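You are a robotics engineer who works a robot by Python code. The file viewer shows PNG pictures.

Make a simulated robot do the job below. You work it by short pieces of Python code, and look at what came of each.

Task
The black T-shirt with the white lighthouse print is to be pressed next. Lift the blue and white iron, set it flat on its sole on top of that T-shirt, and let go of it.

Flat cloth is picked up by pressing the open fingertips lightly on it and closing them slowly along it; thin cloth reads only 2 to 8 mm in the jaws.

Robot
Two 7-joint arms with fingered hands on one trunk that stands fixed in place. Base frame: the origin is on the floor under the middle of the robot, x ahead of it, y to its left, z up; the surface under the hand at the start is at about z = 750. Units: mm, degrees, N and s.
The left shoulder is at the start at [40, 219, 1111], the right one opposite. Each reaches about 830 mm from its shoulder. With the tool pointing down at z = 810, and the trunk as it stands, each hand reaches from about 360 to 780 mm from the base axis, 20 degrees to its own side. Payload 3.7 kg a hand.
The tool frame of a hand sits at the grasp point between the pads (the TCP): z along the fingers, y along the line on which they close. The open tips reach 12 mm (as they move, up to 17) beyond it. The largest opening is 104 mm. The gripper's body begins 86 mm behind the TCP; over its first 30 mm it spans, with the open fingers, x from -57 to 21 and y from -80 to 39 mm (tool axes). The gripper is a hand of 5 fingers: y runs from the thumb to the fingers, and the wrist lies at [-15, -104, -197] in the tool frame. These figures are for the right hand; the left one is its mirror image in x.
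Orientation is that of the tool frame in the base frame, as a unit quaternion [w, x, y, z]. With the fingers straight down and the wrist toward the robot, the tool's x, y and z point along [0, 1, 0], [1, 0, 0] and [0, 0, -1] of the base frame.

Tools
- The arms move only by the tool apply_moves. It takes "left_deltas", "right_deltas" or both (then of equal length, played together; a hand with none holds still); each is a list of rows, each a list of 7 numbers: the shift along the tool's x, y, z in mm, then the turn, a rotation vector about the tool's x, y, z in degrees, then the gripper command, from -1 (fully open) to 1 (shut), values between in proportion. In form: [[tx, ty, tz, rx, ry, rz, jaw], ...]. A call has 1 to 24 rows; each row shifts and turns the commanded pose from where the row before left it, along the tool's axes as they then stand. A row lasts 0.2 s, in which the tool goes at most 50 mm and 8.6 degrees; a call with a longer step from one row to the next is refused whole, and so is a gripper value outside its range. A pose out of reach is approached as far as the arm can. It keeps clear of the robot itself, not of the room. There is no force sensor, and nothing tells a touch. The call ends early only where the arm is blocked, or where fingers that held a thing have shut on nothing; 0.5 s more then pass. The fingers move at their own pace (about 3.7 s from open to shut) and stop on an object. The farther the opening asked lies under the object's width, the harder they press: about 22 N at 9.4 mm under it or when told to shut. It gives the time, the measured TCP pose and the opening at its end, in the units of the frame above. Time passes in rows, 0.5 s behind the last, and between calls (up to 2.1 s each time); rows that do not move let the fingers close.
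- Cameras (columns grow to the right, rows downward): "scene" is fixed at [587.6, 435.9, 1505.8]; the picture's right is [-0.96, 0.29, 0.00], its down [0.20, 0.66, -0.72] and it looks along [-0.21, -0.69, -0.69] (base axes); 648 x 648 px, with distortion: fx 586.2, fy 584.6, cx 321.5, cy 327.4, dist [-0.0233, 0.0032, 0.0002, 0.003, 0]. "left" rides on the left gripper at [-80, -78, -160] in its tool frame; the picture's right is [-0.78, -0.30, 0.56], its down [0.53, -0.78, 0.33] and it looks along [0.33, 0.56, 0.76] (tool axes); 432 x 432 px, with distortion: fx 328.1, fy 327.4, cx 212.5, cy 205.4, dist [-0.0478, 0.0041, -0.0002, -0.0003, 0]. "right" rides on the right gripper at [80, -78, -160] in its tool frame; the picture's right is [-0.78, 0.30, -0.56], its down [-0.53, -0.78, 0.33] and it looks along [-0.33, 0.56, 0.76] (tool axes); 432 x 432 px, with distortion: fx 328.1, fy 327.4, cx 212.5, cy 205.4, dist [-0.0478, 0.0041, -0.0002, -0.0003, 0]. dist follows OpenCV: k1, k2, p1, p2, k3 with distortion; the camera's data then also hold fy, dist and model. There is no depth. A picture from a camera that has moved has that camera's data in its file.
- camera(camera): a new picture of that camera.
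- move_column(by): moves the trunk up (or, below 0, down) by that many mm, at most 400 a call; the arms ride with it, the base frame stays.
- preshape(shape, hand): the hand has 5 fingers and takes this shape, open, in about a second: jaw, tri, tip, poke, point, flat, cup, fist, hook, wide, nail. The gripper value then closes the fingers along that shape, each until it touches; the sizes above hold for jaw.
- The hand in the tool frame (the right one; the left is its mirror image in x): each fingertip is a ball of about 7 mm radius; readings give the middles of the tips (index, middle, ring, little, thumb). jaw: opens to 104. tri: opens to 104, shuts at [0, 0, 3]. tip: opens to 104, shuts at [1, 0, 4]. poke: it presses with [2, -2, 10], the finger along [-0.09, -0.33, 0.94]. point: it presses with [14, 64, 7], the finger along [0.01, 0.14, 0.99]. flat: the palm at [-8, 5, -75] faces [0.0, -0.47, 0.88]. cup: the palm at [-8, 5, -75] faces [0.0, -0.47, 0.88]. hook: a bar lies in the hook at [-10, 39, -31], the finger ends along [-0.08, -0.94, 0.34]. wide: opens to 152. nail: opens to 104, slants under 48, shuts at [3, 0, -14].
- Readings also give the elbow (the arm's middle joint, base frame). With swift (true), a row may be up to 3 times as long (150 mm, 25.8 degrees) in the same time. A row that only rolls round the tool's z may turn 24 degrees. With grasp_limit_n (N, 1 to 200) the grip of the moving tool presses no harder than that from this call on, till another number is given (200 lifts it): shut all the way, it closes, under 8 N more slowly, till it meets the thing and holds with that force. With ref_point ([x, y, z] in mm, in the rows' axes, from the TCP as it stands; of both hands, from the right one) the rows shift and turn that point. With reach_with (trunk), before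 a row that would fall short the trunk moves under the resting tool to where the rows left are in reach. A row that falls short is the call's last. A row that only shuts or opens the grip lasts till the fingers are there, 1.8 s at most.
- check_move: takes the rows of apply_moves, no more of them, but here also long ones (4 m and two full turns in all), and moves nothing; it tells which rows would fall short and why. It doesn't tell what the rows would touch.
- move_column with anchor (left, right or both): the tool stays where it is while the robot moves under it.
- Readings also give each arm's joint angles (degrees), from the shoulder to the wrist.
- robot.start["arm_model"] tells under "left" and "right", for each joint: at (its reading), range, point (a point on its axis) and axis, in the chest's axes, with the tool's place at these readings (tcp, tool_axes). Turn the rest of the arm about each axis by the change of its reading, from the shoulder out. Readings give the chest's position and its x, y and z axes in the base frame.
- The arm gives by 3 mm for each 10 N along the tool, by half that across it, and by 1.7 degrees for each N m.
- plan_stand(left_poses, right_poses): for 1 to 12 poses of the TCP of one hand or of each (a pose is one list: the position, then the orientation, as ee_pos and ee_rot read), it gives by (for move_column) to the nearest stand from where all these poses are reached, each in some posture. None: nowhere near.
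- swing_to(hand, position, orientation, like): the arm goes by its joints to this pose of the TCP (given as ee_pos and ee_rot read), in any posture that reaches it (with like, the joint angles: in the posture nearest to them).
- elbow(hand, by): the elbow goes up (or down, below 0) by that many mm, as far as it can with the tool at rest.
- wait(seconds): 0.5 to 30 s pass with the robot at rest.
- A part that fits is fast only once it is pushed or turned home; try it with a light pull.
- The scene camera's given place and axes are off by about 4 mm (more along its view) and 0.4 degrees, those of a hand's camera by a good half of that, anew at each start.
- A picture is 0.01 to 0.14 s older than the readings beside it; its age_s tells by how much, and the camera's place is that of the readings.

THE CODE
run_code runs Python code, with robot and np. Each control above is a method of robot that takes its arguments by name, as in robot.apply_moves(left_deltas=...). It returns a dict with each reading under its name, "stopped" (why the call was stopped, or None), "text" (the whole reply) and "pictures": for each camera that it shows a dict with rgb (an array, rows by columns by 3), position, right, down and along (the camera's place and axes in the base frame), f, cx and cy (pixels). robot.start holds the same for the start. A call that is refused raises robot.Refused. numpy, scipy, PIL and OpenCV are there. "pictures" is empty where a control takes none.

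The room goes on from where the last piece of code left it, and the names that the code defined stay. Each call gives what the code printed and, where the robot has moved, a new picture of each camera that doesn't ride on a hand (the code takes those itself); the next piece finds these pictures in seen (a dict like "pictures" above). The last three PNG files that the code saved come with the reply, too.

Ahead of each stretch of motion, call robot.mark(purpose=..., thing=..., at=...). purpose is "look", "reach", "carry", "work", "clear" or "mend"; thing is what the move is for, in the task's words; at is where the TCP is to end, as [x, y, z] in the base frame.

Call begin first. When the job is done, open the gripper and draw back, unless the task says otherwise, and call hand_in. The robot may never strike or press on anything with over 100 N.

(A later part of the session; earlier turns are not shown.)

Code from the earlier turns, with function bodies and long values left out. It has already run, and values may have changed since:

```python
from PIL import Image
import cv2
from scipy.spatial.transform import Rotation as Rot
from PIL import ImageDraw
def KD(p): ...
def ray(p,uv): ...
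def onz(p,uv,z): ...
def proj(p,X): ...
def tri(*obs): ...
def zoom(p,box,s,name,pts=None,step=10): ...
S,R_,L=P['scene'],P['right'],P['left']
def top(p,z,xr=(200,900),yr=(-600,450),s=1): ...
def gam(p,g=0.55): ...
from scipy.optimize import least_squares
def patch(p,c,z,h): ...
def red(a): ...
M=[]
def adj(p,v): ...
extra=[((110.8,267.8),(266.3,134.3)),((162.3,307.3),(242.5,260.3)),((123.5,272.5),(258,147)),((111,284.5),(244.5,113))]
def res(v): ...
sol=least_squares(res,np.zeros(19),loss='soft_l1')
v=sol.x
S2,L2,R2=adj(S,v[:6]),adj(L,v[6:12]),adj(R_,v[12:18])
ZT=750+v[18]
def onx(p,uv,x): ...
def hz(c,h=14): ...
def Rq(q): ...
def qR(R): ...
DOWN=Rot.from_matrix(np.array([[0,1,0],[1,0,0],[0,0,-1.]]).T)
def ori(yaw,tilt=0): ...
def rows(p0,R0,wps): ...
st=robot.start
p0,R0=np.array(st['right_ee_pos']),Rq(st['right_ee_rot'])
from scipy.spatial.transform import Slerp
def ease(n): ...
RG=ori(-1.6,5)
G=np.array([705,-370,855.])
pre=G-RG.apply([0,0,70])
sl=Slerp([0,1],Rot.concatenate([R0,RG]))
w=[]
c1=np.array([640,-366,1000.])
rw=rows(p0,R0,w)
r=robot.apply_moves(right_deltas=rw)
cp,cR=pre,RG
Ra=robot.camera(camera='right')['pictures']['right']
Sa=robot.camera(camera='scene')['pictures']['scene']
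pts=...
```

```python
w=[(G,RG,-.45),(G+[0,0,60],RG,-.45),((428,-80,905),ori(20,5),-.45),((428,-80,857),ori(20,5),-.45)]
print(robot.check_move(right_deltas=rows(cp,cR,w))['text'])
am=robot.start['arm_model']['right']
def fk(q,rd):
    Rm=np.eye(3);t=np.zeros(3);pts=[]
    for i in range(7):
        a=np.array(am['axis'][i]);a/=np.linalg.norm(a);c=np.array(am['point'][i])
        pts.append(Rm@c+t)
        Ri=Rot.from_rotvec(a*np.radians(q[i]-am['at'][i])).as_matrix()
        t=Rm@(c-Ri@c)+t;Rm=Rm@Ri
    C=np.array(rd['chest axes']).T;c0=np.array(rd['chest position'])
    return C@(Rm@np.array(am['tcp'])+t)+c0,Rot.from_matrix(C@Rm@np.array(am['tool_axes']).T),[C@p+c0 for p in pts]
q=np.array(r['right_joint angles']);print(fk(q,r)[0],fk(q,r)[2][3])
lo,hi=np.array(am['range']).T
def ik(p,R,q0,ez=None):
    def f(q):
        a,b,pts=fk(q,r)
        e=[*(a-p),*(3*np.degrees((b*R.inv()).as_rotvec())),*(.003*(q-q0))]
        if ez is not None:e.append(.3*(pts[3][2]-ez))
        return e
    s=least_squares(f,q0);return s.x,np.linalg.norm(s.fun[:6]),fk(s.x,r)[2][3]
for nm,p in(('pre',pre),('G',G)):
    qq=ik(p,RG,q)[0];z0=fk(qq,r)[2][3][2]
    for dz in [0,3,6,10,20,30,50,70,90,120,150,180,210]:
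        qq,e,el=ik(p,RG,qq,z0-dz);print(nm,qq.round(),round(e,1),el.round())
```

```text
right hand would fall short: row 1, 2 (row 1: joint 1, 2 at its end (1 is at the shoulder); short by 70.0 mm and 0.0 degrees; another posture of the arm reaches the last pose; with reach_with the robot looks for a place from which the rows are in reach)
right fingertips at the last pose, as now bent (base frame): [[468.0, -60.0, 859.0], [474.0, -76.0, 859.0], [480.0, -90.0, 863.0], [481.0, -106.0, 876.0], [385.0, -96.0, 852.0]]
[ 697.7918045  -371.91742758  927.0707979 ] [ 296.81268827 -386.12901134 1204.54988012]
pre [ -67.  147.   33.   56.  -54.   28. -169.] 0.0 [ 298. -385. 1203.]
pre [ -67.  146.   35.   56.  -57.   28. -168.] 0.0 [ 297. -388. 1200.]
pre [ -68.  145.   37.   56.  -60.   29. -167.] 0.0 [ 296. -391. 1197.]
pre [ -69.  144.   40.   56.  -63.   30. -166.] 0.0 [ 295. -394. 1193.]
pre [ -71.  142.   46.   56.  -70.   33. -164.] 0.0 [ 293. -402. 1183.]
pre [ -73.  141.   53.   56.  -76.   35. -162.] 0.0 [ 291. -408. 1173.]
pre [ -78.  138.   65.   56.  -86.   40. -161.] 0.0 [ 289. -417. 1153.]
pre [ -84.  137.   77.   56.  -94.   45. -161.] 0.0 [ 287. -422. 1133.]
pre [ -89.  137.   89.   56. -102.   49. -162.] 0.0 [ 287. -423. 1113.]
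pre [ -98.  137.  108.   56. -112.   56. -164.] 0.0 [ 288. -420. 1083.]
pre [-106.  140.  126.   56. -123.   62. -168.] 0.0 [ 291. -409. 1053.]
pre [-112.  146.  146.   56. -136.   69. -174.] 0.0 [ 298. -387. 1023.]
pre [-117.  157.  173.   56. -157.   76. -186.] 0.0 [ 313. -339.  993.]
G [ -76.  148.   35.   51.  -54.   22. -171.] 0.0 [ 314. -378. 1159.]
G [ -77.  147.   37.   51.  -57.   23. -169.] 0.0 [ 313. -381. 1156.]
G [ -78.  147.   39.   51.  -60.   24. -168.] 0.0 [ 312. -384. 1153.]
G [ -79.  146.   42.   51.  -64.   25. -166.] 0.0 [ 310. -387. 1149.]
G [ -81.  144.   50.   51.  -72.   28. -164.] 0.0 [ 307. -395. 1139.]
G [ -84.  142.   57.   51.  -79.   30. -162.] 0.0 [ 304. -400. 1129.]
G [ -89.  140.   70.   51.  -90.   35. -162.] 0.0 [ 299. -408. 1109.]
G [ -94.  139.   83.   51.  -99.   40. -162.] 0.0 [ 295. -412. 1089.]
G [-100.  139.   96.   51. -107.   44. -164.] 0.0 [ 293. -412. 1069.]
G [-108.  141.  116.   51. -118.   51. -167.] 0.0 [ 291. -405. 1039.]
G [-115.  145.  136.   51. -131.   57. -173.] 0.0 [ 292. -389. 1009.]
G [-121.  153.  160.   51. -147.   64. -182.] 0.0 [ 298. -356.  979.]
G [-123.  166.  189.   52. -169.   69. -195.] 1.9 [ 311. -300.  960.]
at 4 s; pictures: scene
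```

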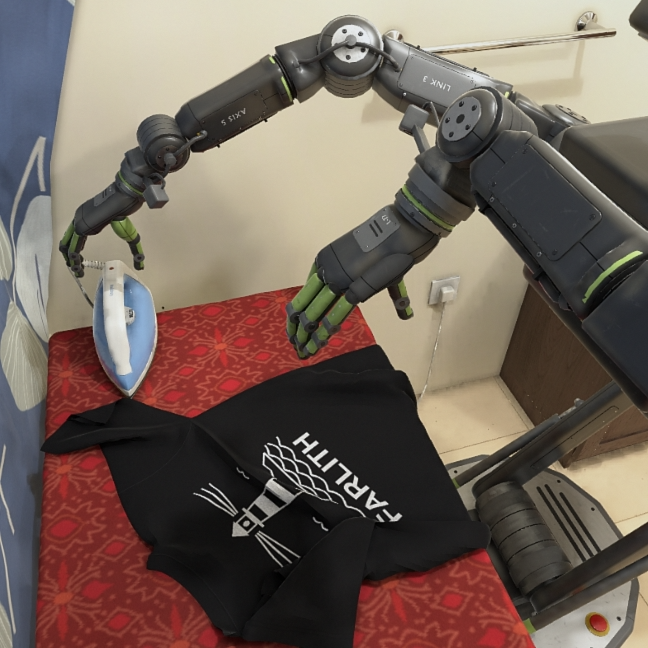

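```python
def best(p,R):
    qq=ik(p,R,q)[0];z0=fk(qq,r)[2][3][2];out=[]
    for dz in [-4,-2,0,3,6,10,15,20,30]:
        qq,e,el=ik(p,R,qq,z0-dz)
        if e<.5: out.append((round(float(np.minimum(qq-lo,hi-qq).min()),1),qq.round(1).tolist()))
    return max(out)
for tilt in (5,7):
    for z in (926,935,945,955):
        p=np.array([704.5,-370,z]);print(tilt,z,best(p,ori(-1.6,tilt)))
        w=[(p,ori(-1.6,tilt),-.45),((428,-80,905),ori(20,tilt),-.45),((428,-80,857),ori(20,tilt),-.45)]
        print('   ',robot.check_move(right_deltas=rows(cp,cR,w))['text'].split('\n')[0])
Ra2=adj(Ra,v[12:18])
print('H',tri((S2,(111,284.5)),(R2,(244.5,113)),(Ra2,(192,291))))
print('y',tri((S2,(110.5,295.3)),(R2,(231.5,101.5)),(Ra2,(160.5,271.5))))
for uv in [(0,293),(25,325),(60,353),(100,375),(150,392)]: print('sole',onz(Ra2,uv,ZT+5).round(1))
for uv in [(60,262),(100,279),(150,303),(195,329)]: print('near',onz(Ra2,uv,857).round(1))
for uv in [(80,218),(120,235),(170,262),(220,290)]: print('far',onz(Ra2,uv,866).round(1))
```

```text
5 926 (-1.2, [-67.1, 148.2, 31.2, 53.0, -49.4, 27.8, -172.5])
    right hand would fall short: row 1 (row 1: joint 1, 2 at its end (1 is at the shoulder); short by 7.0 mm and 0.0 degrees; another posture of the arm reaches the last pose; with reach_with the robot looks for a place from which the rows are in reach)
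5 935 (-0.6, [-66.6, 147.6, 32.9, 53.0, -51.4, 29.4, -171.8])
    right hand would fall short: row 1 (row 1: joint 1, 2 at its end (1 is at the shoulder); short by 12.0 mm and 0.0 degrees; another posture of the arm reaches the last pose; with reach_with the robot looks for a place from which the rows are in reach)
5 945 (-0.1, [-66.1, 147.1, 34.6, 52.8, -53.2, 31.0, -171.3])
    every row is in reach
5 955 (0.2, [-65.8, 146.4, 37.0, 52.6, -55.7, 33.0, -170.6])
    every row is in reach
7 926 (-0.2, [-66.2, 147.1, 30.8, 56.0, -53.1, 24.6, -169.1])
    every row is in reach
7 935 (0.3, [-65.7, 146.5, 32.5, 55.9, -55.0, 26.1, -168.4])
    every row is in reach
7 945 (0.7, [-65.3, 145.8, 34.8, 55.8, -57.5, 28.1, -167.6])
    every row is in reach
7 955 (1.3, [-64.4, 145.7, 35.1, 55.7, -57.3, 29.3, -168.1])
    every row is in reach
H (array([ 704.5, -393.3,  872.8]), [0.1, 0.2, 0.2])
y (array([ 706.6, -365.4,  872.1]), [0.1, 0.2, 0.1])
sole [ 676.1 -282.9  757.4]
sole [ 661.2 -312.8  757.4]
sole [ 651.5 -348.9  757.4]
sole [ 646.6 -388.8  757.4]
sole [ 647.7 -440.3  757.4]
near [ 686.7 -304.7  857. ]
near [ 688.3 -332.5  857. ]
near [ 688.6 -371.9  857. ]
near [ 685.6 -413.   857. ]
far [ 716.  -300.9  866. ]
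far [ 719.4 -329.9  866. ]
far [ 719.9 -372.3  866. ]
far [ 719.5 -420.9  866. ]
at 4 s; pictures: scene
```

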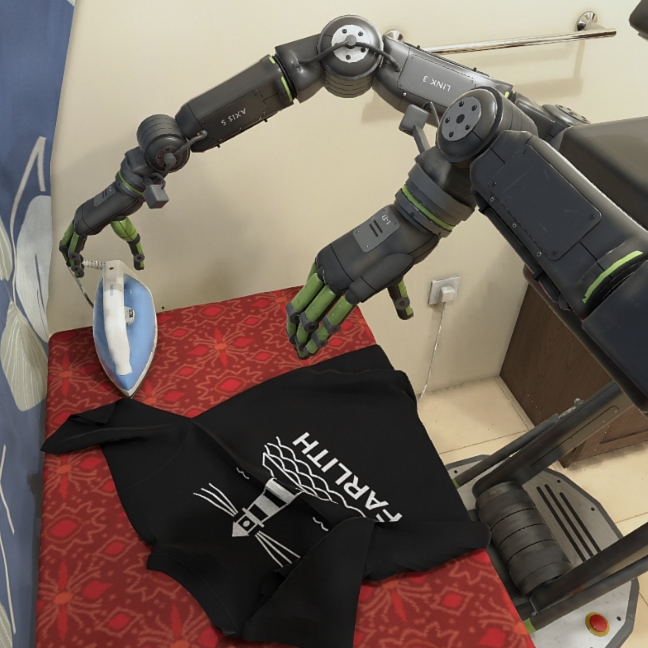

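```python
RG=ori(-1.6,7);pa=np.array([703.5,-369,930.]);RP=ori(20,7)
def carry(pa,pb,Ra_,Rb,n,j):
    sl=Slerp([0,1],Rot.concatenate([Ra_,Rb]));c=np.array([(pa[0]+pb[0])/2-50,(pa[1]+pb[1])/2,pa[2]])
    return [((1-s)**2*pa+2*s*(1-s)*c+s*s*pb,sl(s),j) for s in ease(n)]
w=[(pa,RG,-.45)]+carry(pa,np.array([428,-80,895.]),RG,RP,20,-.45)+[((428,-80,857),RP,-.45)]
ck=robot.check_move(right_deltas=rows(cp,cR,w))['text'];print(ck)
if ck.startswith('every'):
    robot.mark(purpose='reach',thing='blue and white iron',at=[703.5,-369,855])
    r=robot.apply_moves(right_deltas=rows(cp,cR,[(pa,RG,-.3)]));cp,cR=pa,RG
    print(r['stopped'],r['right_ee_pos'],r['right_ee_rot'],r['right_joint angles'],r['right_opening'])
    if r['stopped'] is None and abs(r['right_ee_pos'][0]-703.5)<3:
        dz=855-r['right_ee_pos'][2]
        r=robot.move_column(by=float(dz));print(dz,r['text'])
        cp=pa+[0,0,dz]
    Rb=robot.camera(camera='right')['pictures']['right'];Sb=robot.camera(camera='scene')['pictures']['scene']
    zoom(Rb,(0,0,432,432),2,'r.png',pts,20)
    zoom(Sb,(50,200,230,410),4,'a.png',None,20)
```

```text
every row is in reach
right fingertips at the last pose, as now bent (base frame): [[468.0, -59.0, 861.0], [474.0, -75.0, 861.0], [480.0, -90.0, 865.0], [480.0, -106.0, 877.0], [385.0, -96.0, 851.0]]
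None [703.0, -369.6, 933.1] [0.044, 0.715, 0.696, 0.042] [-65.4, 146.7, 31.9, 56.5, -55.4, 25.8, -167.7] 69.7
-78.10000000000002 time_s: 6.5
left_ee_pos: [425.5, 20.2, 1007.6]
left_ee_rot: [0.0, 0.706, 0.708, 0.0]
left_opening: 103.7
left_shape: jaw
left_fingertips: [[-6.2, 57.9, 3.4], [11.2, 58.3, 4.1], [27.6, 59.5, 0.3], [43.6, 56.9, -18.9], [0.4, -59.3, 2.3]]
left_joint angles: [119.1, 23.5, -87.0, 111.7, -96.9, 92.5, -92.1]
left_elbow: [299.7, 328.1, 1178.5]
right_ee_pos: [700.7, -369.6, 855.1]
right_ee_rot: [0.045, 0.715, 0.696, 0.041]
right_opening: 69.8
right_shape: jaw
right_fingertips: [[5.7, 41.0, 3.8], [-11.4, 41.2, 4.1], [-26.6, 42.0, -0.5], [-42.1, 41.1, -12.0], [0.2, -42.4, 2.8]]
right_joint angles: [-65.3, 146.6, 31.9, 56.7, -55.7, 25.8, -167.5]
right_elbow: [293.9, -384.1, 1130.7]
trunk travel left (down, up): [-270.0, 201.0]
chest position: [2.7, -1.5, 1032.8]
chest axes: [[1.0, 0.0, -0.0019], [0.0, 1.0, 0.0011], [0.0019, -0.0011, 1.0]]
at 6 s; pictures: scene, r.png, a.png
```

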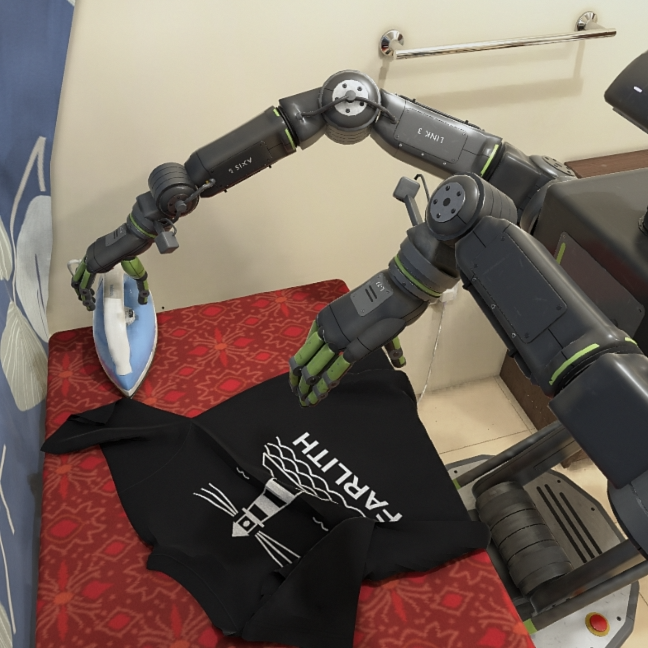

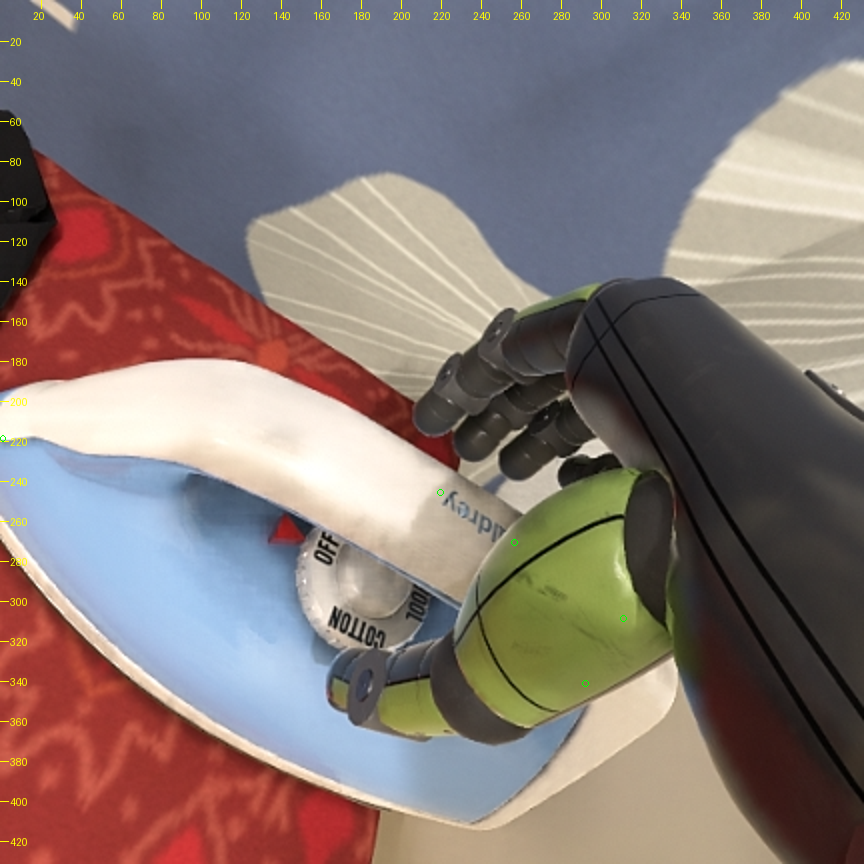

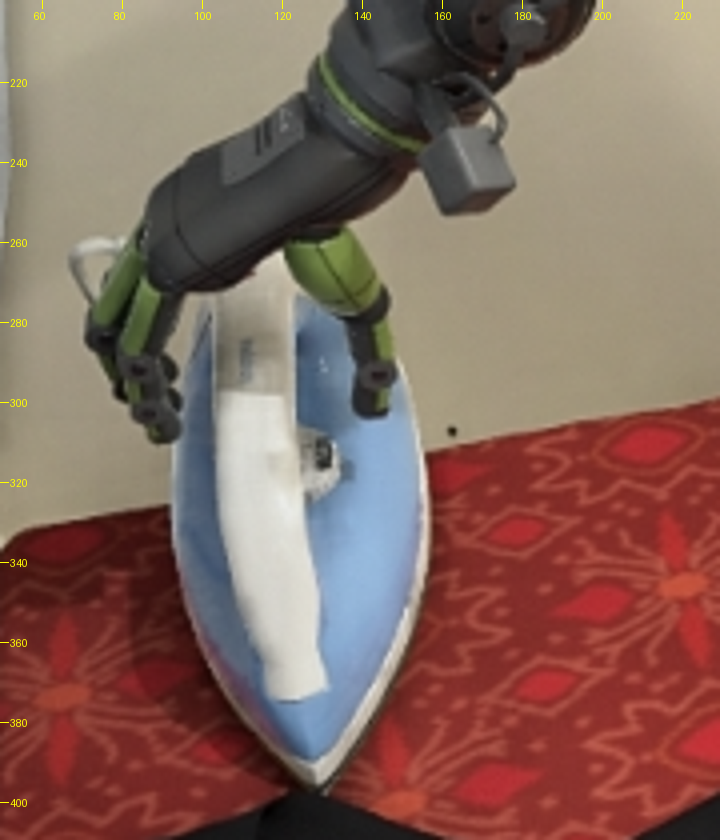

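```python
for d in ([2.5,-1,-3],[2,-1.5,-2.5],[1,-1.5,-2],[0,0,0]):
    rw=rows(cp,cR,[(cp+d,cR,0.0)])
    ck=robot.check_move(right_deltas=rw)['text'];print(d,ck.split('\n')[0])
    if ck.startswith('every'):break
robot.mark(purpose='reach',thing='blue and white iron',at=(np.array(r['right_ee_pos'])+d).tolist())
r=robot.apply_moves(right_deltas=rw+[[0,0,0,0,0,0,1],[0,0,0,0,0,0,1]]);cp=cp+d
def show(r): print('\n'.join(l for l in r['text'].split('\n') if not l.startswith('left') and not l.startswith('chest a')))
show(r)
Rc=robot.camera(camera='right')['pictures']['right'];Sc=robot.camera(camera='scene')['pictures']['scene']
zoom(Rc,(0,0,432,432),2,'r.png',pts,20)
zoom(adj(Sc,v[:6]),(50,200,230,410),4,'a.png',pts,20)
rg=r
```

```text
[2.5, -1, -3] every row is in reach
time_s: 10.0
right_ee_pos: [705.4, -370.0, 851.7]
right_ee_rot: [0.045, 0.715, 0.696, 0.041]
right_opening: 25.4
right_shape: jaw
right_fingertips: [[5.8, 20.8, 4.2], [-11.7, 21.2, 3.2], [-27.5, 22.9, -0.1], [-43.6, 18.5, -11.7], [1.4, -17.1, 2.2]]
right_joint angles: [-66.2, 146.7, 32.6, 55.6, -55.4, 26.0, -168.3]
right_elbow: [294.5, -384.7, 1127.2]
right joints allow a turn about the tool's z of: [0.0, 0.0]
trunk travel left (down, up): [-270.0, 201.0]
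chest position: [2.8, -1.7, 1033.0]
at 10 s; pictures: scene, r.png, a.png
```

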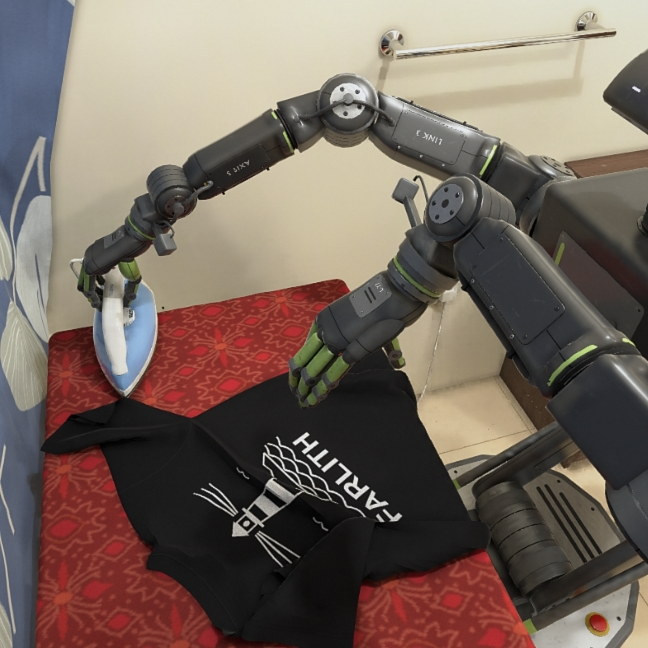

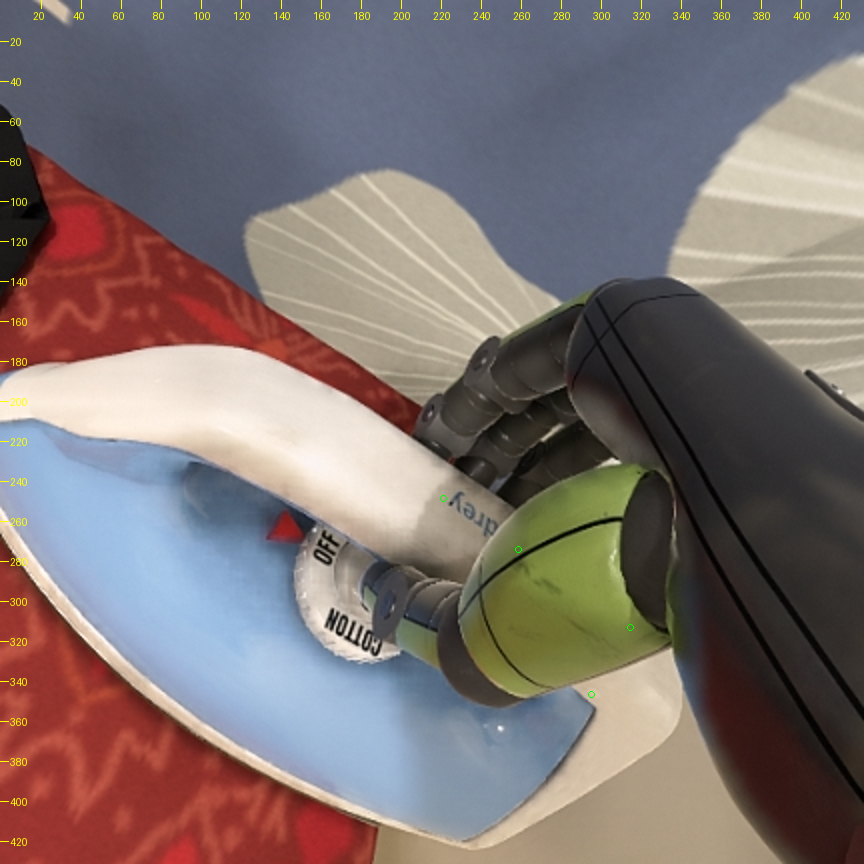

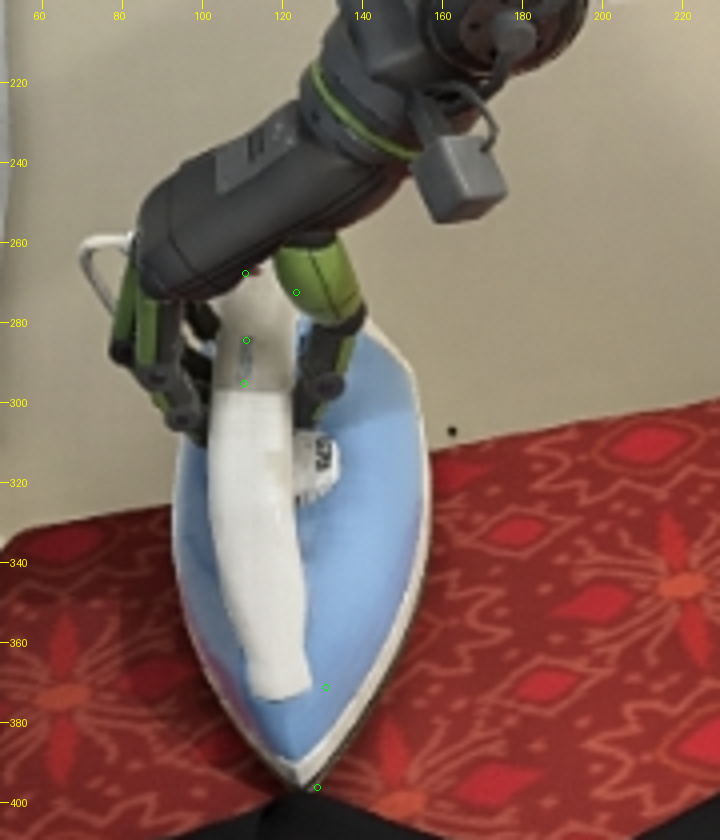

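```python
robot.mark(purpose='carry',thing='blue and white iron',at=[707,-370,930])
r=robot.move_column(by=78.);cp=cp+[0,0,78];show(r);print(r['left_ee_pos'])
Rd=robot.camera(camera='right')['pictures']['right'];Sd=robot.camera(camera='scene')['pictures']['scene'];Ld=robot.camera(camera='left')['pictures']['left']
zoom(Rd,(0,0,432,432),2,'r.png',None,20)
zoom(Sd,(30,170,210,400),4,'a.png',None,20)
rl=r
```

```text
time_s: 11.5
right_ee_pos: [706.1, -370.7, 929.9]
right_ee_rot: [0.042, 0.716, 0.696, 0.041]
right_opening: 24.8
right_shape: jaw
right_fingertips: [[7.2, 19.9, 3.7], [-10.4, 21.0, 4.0], [-26.9, 23.2, -0.5], [-41.8, 16.9, -12.1], [0.7, -15.1, 2.4]]
right_joint angles: [-65.9, 146.5, 32.9, 55.9, -55.8, 26.4, -167.9]
right_elbow: [294.1, -384.9, 1205.8]
trunk travel left (down, up): [-348.0, 123.0]
chest position: [4.4, -2.3, 1110.9]
[426.9, 19.2, 1082.9]
at 12 s; pictures: scene, r.png, a.png
```

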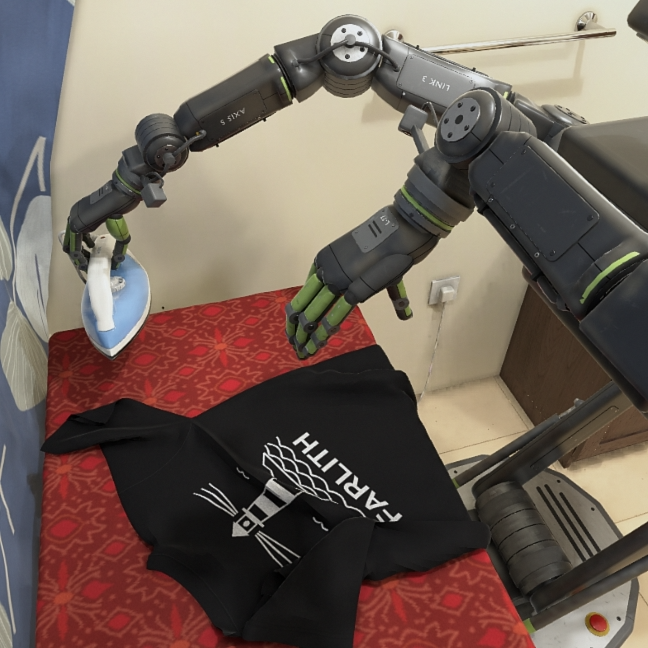

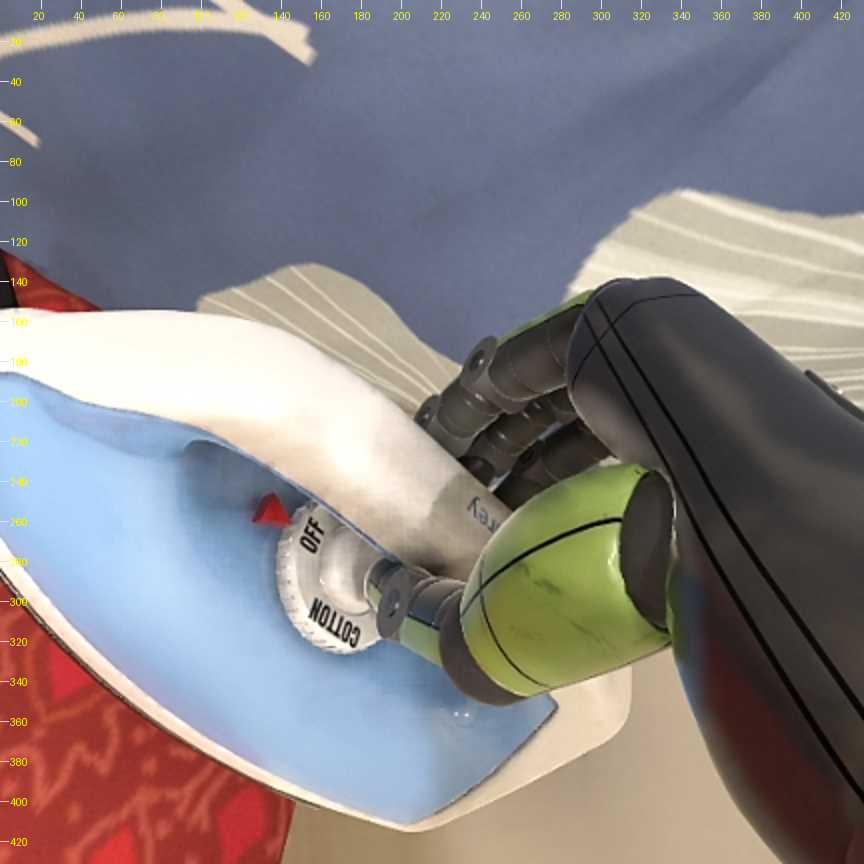

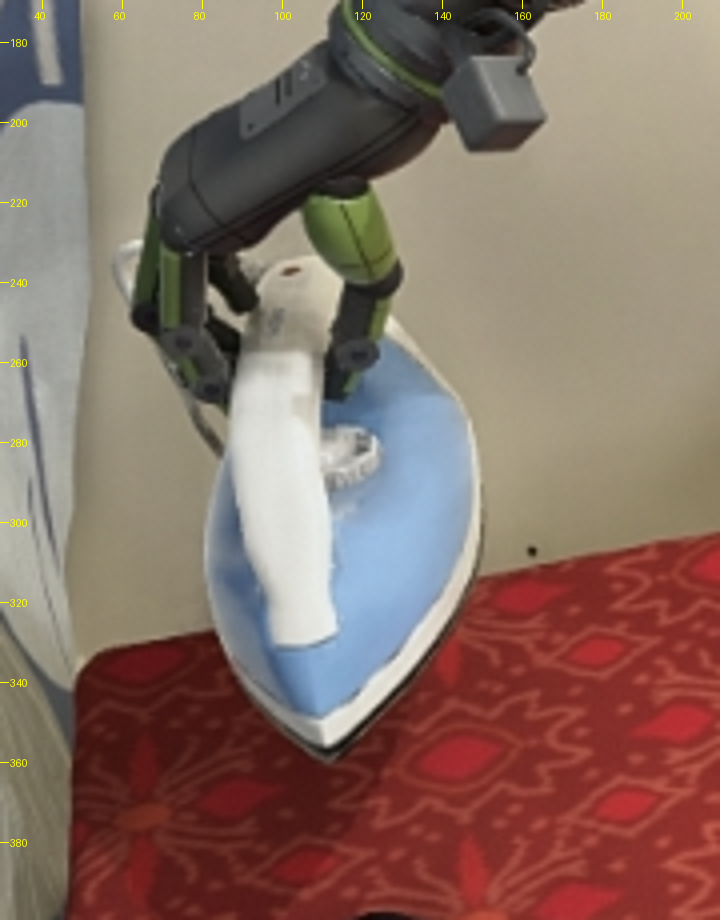

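```python
zoom(Rb,(100,220,340,432),4,'a.png')
zoom(Rd,(100,220,340,432),4,'r.png')
zoom(Sd,(70,225,160,370),7,'l.png')
```

```text
at 12 s; pictures: a.png, r.png, l.png
```

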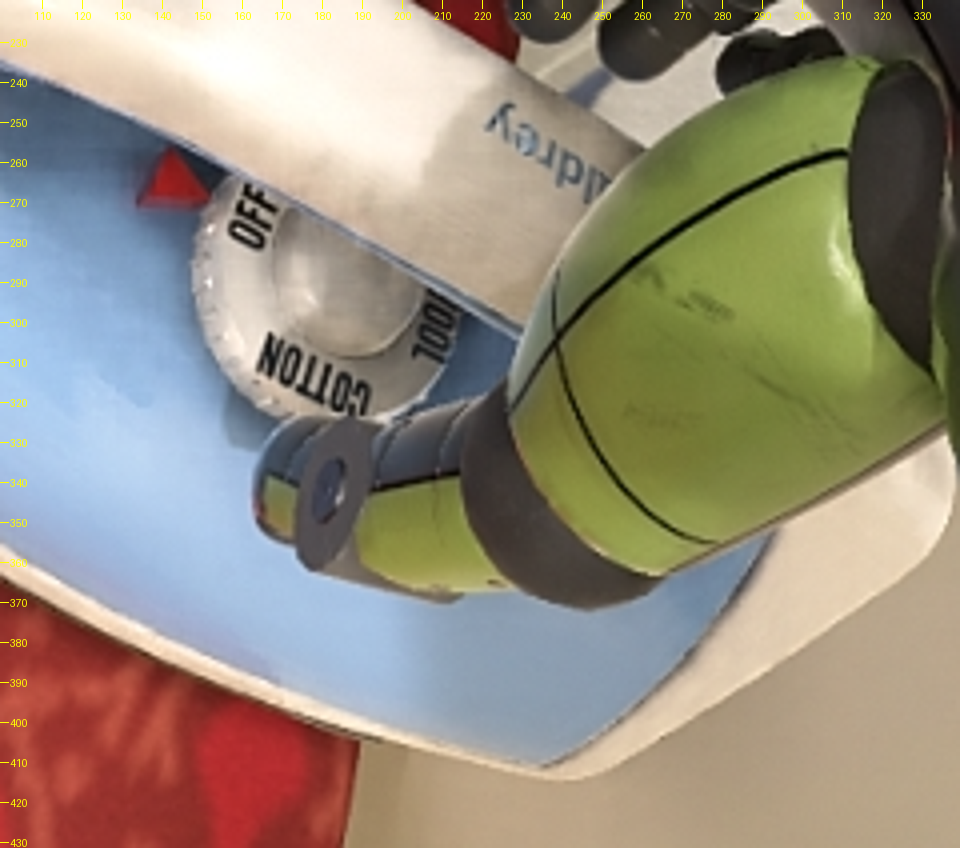

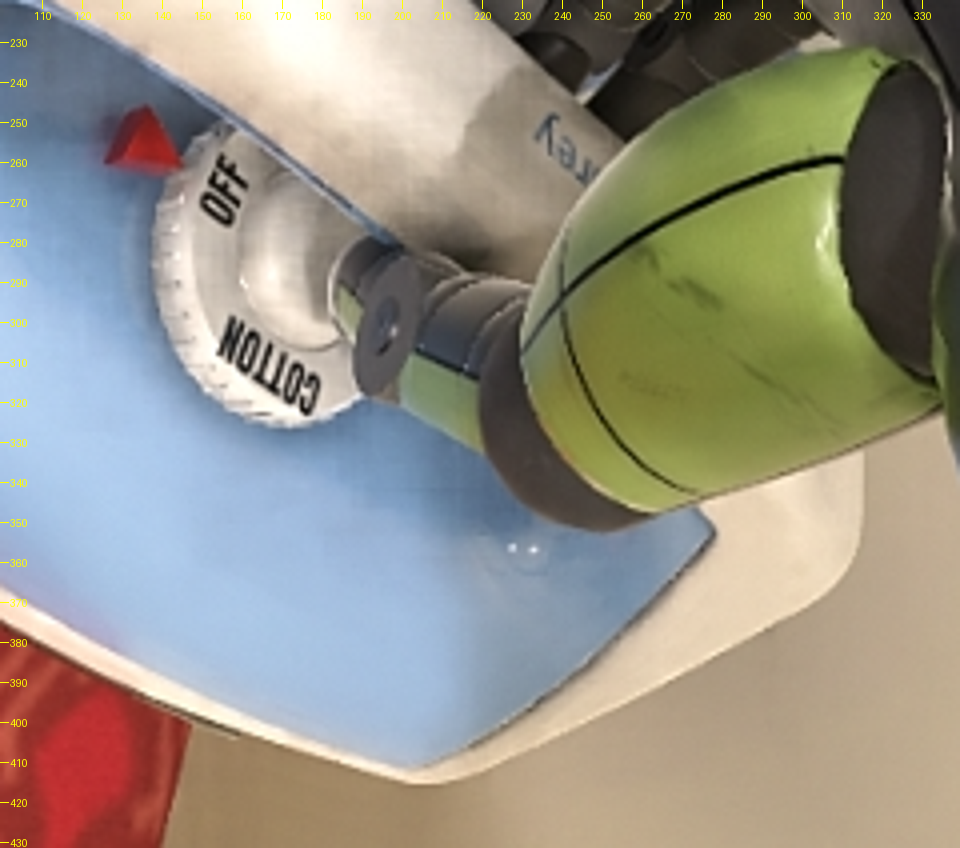

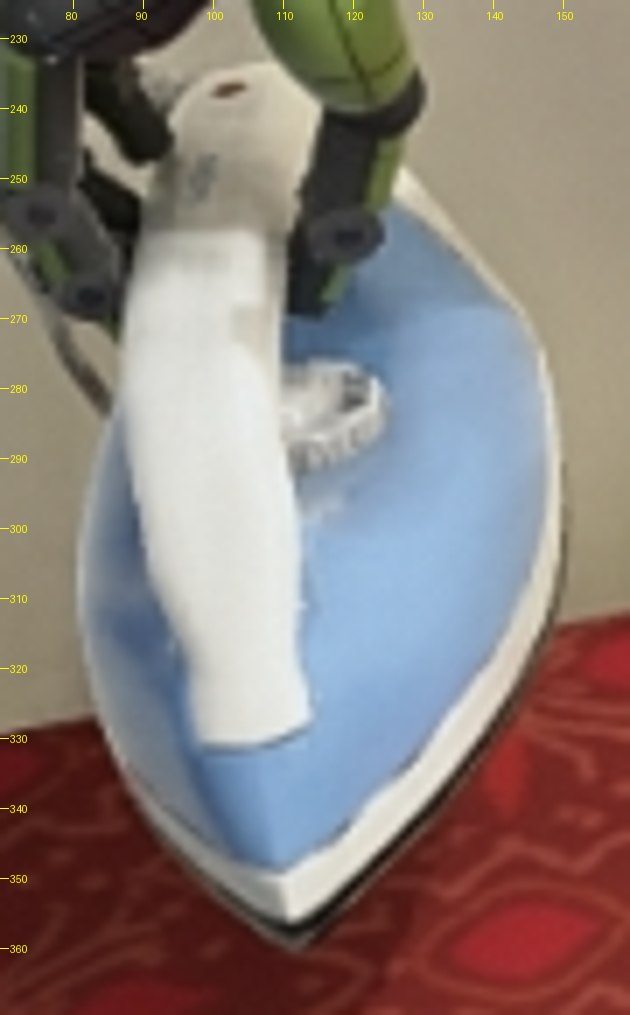

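```python
def adjR(p):
    # carry the start correction along with the camera
    A0=np.stack([R_['right'],R_['down'],R_['along']],1);A=np.stack([p['right'],p['down'],p['along']],1);T=A@A0.T
    return adj(p,np.r_[T@v[12:15],T@v[15:18]])
Rb2=adjR(Rb);Ra2=adjR(Ra)
m={}
def put(k,t): print(k,t);m[k]=t[0]
put('arrow',tri((R2,(201.3,115)),(Rb2,(142.3,266.3))))
put('cotton',tri((S2,(130.5,313)),(R2,(214,133)),(Rb2,(178,313.5)),(Ra2,(133,318.5))))
put('y',tri((R2,(232.5,102.3)),(Rb2,(224.3,249.3)),(Ra2,(162,272.3)),(S2,(110.5,294.7))))
put('lowc',tri((Rb2,(234,410.5)),(Ra2,(187,396.5)),(S2,(149,290))))
m.update(lamp=np.array(pts[0]),wc=np.array(pts[3]),nw=np.array(pts[4]),bc=np.array(pts[5]),nb=np.array([708.8,-240.9,772]))
C0=np.array([705,-370,855.])
sole=np.array([(711,-236,ZT),(670,-300,ZT),(650,-390,ZT),(652,-450,ZT),(753,-453,ZT),(759,-393,ZT),(744,-302,ZT),(705,-365,ZT)])
def fit(obs,x0):
    def f(x):
        Rr=Rot.from_rotvec(np.radians(x[3:]))
        return np.concatenate([proj(p,Rr.apply(m[k]-C0)+x[:3])[0]-uv for p,k,uv in obs])
    s=least_squares(f,x0,loss='soft_l1');Rr=Rot.from_rotvec(np.radians(s.x[3:]))
    print('C',s.x[:3].round(1),'rot',s.x[3:].round(1),'up',Rr.apply([0,0,1]).round(3),'tilt',np.degrees(np.arccos(Rr.apply([0,0,1])[2])).round(1),'res',s.fun.round(1))
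    print((Rr.apply(sole-C0)+s.x[:3]).round(0).tolist())
    return s.x[:3],Rr
Rd2=adjR(Rd)
Ci,Ri=fit([(Rd2,'arrow',(135.3,255.5)),(Rd2,'cotton',(166.7,311)),(Rd2,'y',(236.5,251.5)),(Rd2,'lowc',(204,411)),(Rd2,'bc',(278.3,352.5)),
 (S2,'lamp',(102.3,237.3)),(S2,'wc',(114,327.7)),(S2,'nb',(109.7,349.3)),(S2,'nw',(111,356.2)),(S2,'cotton',(120,280))],np.r_[706,-370,930,0,0,0])
```

```text
arrow (array([ 705.7, -346.6,  810.8]), [0.5, 0.5])
cotton (array([ 686. , -379.2,  814.8]), [0.3, 0.4, 0.7, 0.4])
y (array([ 706.8, -367.4,  872.1]), [0.2, 0.5, 0.4, 0.2])
lowc (array([ 649.9, -457.6,  793.5]), [2.8, 1.3, 1.6])
C [ 704.8 -368.9  938.6] rot [13.7  1.2 -1.3] up [ 0.018 -0.237  0.971] tilt 13.8 res [-0.2  0.6 -0.3 -0.9 -0.4  0.2  3.   0.2 -0.8 -0.2  0.3 -0.3 -0.1 -0.2
 -0.5 -1.6 -0.3 -0.3  0.3  0.1]
[[712.0, -215.0, 871.0], [670.0, -276.0, 856.0], [648.0, -363.0, 836.0], [648.0, -421.0, 821.0], [749.0, -426.0, 818.0], [756.0, -368.0, 832.0], [744.0, -279.0, 854.0], [703.0, -340.0, 840.0]]
at 12 s; pictures: none, as the robot has not moved
```

```python
RP=ori(20,7);ax=np.array([-np.sin(np.radians(18)),np.cos(np.radians(18)),0])
PL=np.array([434,-72,856.]);hov=PL-25*ax+[0,0,42]
w=carry(cp,hov,cR,RP,22,1)
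rw=rows(cp,cR,w)
ck=robot.check_move(right_deltas=rows(cp,cR,w+[(PL,RP,1)]))['text'];print(cp,ck)
if ck.startswith('every'):
    robot.mark(purpose='carry',thing='blue and white iron',at=PL.tolist())
    r=robot.apply_moves(right_deltas=rw);cp,cR=hov,RP;show(r)
    Re=robot.camera(camera='right')['pictures']['right'];Se=robot.camera(camera='scene')['pictures']['scene'];Le=robot.camera(camera='left')['pictures']['left']
    zoom(Re,(0,0,432,432),2,'r.png',None,20)
    zoom(Le,(0,0,432,432),2,'l.png',None,20)
    zoom(Se,(260,320,420,500),5,'a.png',None,10)
```

```text
[ 706.  -370.   926.9] right hand would fall short: row 23 (row 23: joint 1, 2 at its end (1 is at the shoulder); short by 5.0 mm and 0.0 degrees; another posture of the arm reaches the last pose; with reach_with the robot looks for a place from which the rows are in reach)
right fingertips at the last pose, as now bent (base frame): [[450.0, -59.0, 858.0], [456.0, -74.0, 858.0], [463.0, -90.0, 862.0], [462.0, -106.0, 873.0], [419.0, -77.0, 856.0]]
at 12 s; pictures: scene
```

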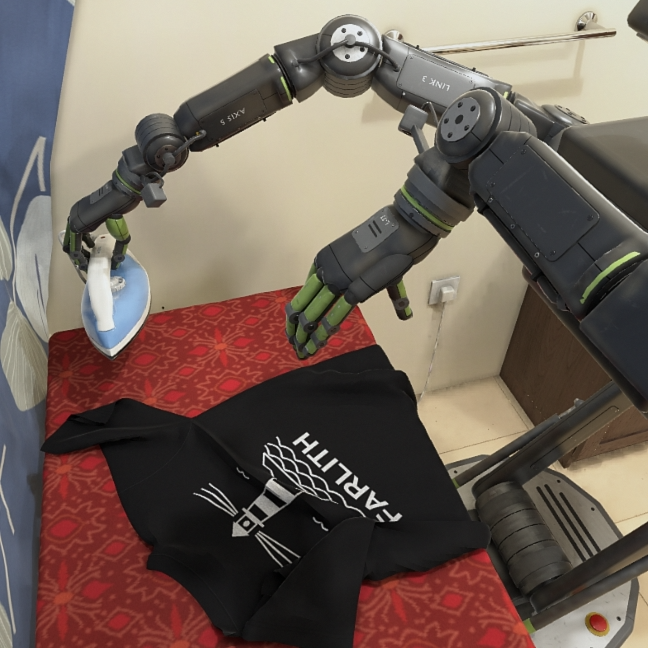

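```python
q=np.array(r['right_joint angles'])
def best2(p,R):
    qq=q.copy()
    for a,b,_ in carry(cp,np.array(p,float),cR,R,6,1):
        def f(x):
            A,B,_=fk(x,r)
            return [*(A-a),*(3*np.degrees((B*b.inv()).as_rotvec())),*(.02*np.maximum(0,30-np.minimum(x-lo,hi-x)))]
        qq=least_squares(f,qq).x
    return qq.round(1),fk(qq,r)[2][3].round()
for p,yaw in [((434,-72,856),20),((428,-80,856),20),((415,-75,856),20),((415,-75,856),25),((420,-80,856),28),((400,-70,856),25),((410,-75,856),32),((425,-75,856),32)]:
    print(p,yaw,*best2(p,ori(yaw,7)))
im=top(gam(S2,.45),757,xr=(250,700),yr=(-300,200),s=2)
a=np.array(im).astype(float);a=np.clip((a-60)*4,0,255).astype(np.uint8);im=Image.fromarray(a);d=ImageDraw.Draw(im)
for p,yaw,col in [((420,-72,856),30,'lime'),((428,-80,856),20,'red')]:
    o=Rot.from_euler('z',yaw,degrees=True).apply(sole[:7]-C0)+p
    d.polygon([((200-y)*2,(700-x)*2) for x,y,_ in o],outline=col)
im.save('a.png')
```

```text
(434, -72, 856) 20 [ -66.3  149.7   47.2  129.2 -147.6   53.4  -73.7] [ 307. -367. 1211.]
(428, -80, 856) 20 [ -65.9  148.1   46.4  130.9 -148.7   53.7  -73.7] [ 302. -375. 1211.]
(415, -75, 856) 20 [ -66.2  149.    46.9  133.1 -149.3   56.3  -71.6] [ 305. -371. 1211.]
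(415, -75, 856) 25 [ -66.3  146.5   46.6  132.6 -150.5   51.5  -77. ] [ 299. -383. 1208.]
(420, -80, 856) 28 [ -66.1  144.1   46.1  131.5 -150.7   47.2  -81.6] [ 292. -394. 1205.]
(400, -70, 856) 25 [ -66.6  147.5   47.1  135.2 -151.4   54.5  -74.6] [ 302. -378. 1207.]
(410, -75, 856) 32 [ -66.5  143.1   46.5  132.5 -151.4   45.3  -84.6] [ 290. -399. 1202.]
(425, -75, 856) 32 [ -66.5  143.6   46.6  129.5 -149.8   42.9  -86.4] [ 291. -397. 1203.]
at 12 s; pictures: a.png
```

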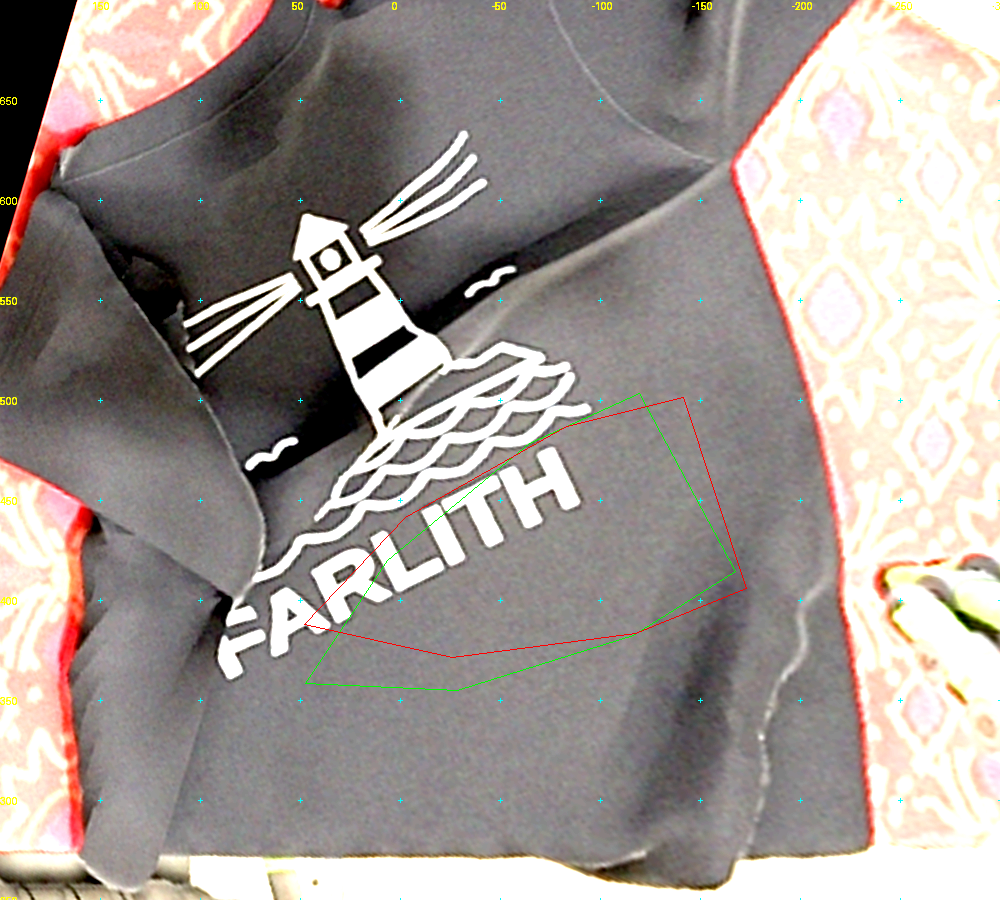

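```python
YAW=36
RP=ori(YAW,7);ax=np.array([-np.sin(np.radians(YAW-2)),np.cos(np.radians(YAW-2)),0])
PL=np.array([425,-64,856.]);hov=PL-25*ax+[0,0,42]
print(best2(PL,RP))
w=carry(cp,hov,cR,RP,22,1)
rw=rows(cp,cR,w)
ck=robot.check_move(right_deltas=rows(cp,cR,w+[(PL,RP,1),(PL+5*ax-[0,0,8],RP,1)]))['text'];print(cp,ck)
if ck.startswith('every'):
    robot.mark(purpose='carry',thing='blue and white iron',at=PL.tolist())
    r=robot.apply_moves(right_deltas=rw);cp,cR=hov,RP;show(r);print(hov)
    Re=robot.camera(camera='right')['pictures']['right'];Se=robot.camera(camera='scene')['pictures']['scene'];Le=robot.camera(camera='left')['pictures']['left']
    zoom(Re,(0,0,432,432),2,'r.png',None,20)
    zoom(Le,(0,0,432,432),2,'l.png',None,20)
    zoom(Se,(260,320,440,500),5,'a.png',None,10)
```

```text
(array([ -67.1,  144.3,   47.6,  128.1, -148.8,   39.8,  -90.1]), array([ 294., -393., 1201.]))
[ 706.  -370.   926.9] every row is in reach
right fingertips at the last pose, as now bent (base frame): [[434.0, -42.0, 850.0], [444.0, -55.0, 850.0], [456.0, -68.0, 854.0], [458.0, -85.0, 866.0], [409.0, -68.0, 848.0]]
time_s: 17.7
right_ee_pos: [437.7, -84.7, 904.4]
right_ee_rot: [0.029, 0.455, 0.888, 0.055]
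right_opening: 24.8
right_shape: jaw
right_fingertips: [[6.0, 18.4, 2.4], [-11.4, 19.3, 2.7], [-26.7, 21.1, -0.9], [-42.6, 16.9, -11.7], [0.7, -15.1, 2.4]]
right_joint angles: [-57.3, 140.4, 46.2, 127.9, -134.9, 34.6, -100.9]
right_elbow: [261.2, -410.3, 1238.6]
right joints allow a turn about the tool's z of: [30.0, -20.0]
trunk travel left (down, up): [-348.0, 123.0]
chest position: [3.5, -0.8, 1111.3]
[438.97982259 -84.72593931 898.        ]
at 18 s; pictures: scene, r.png, l.png, a.png
```

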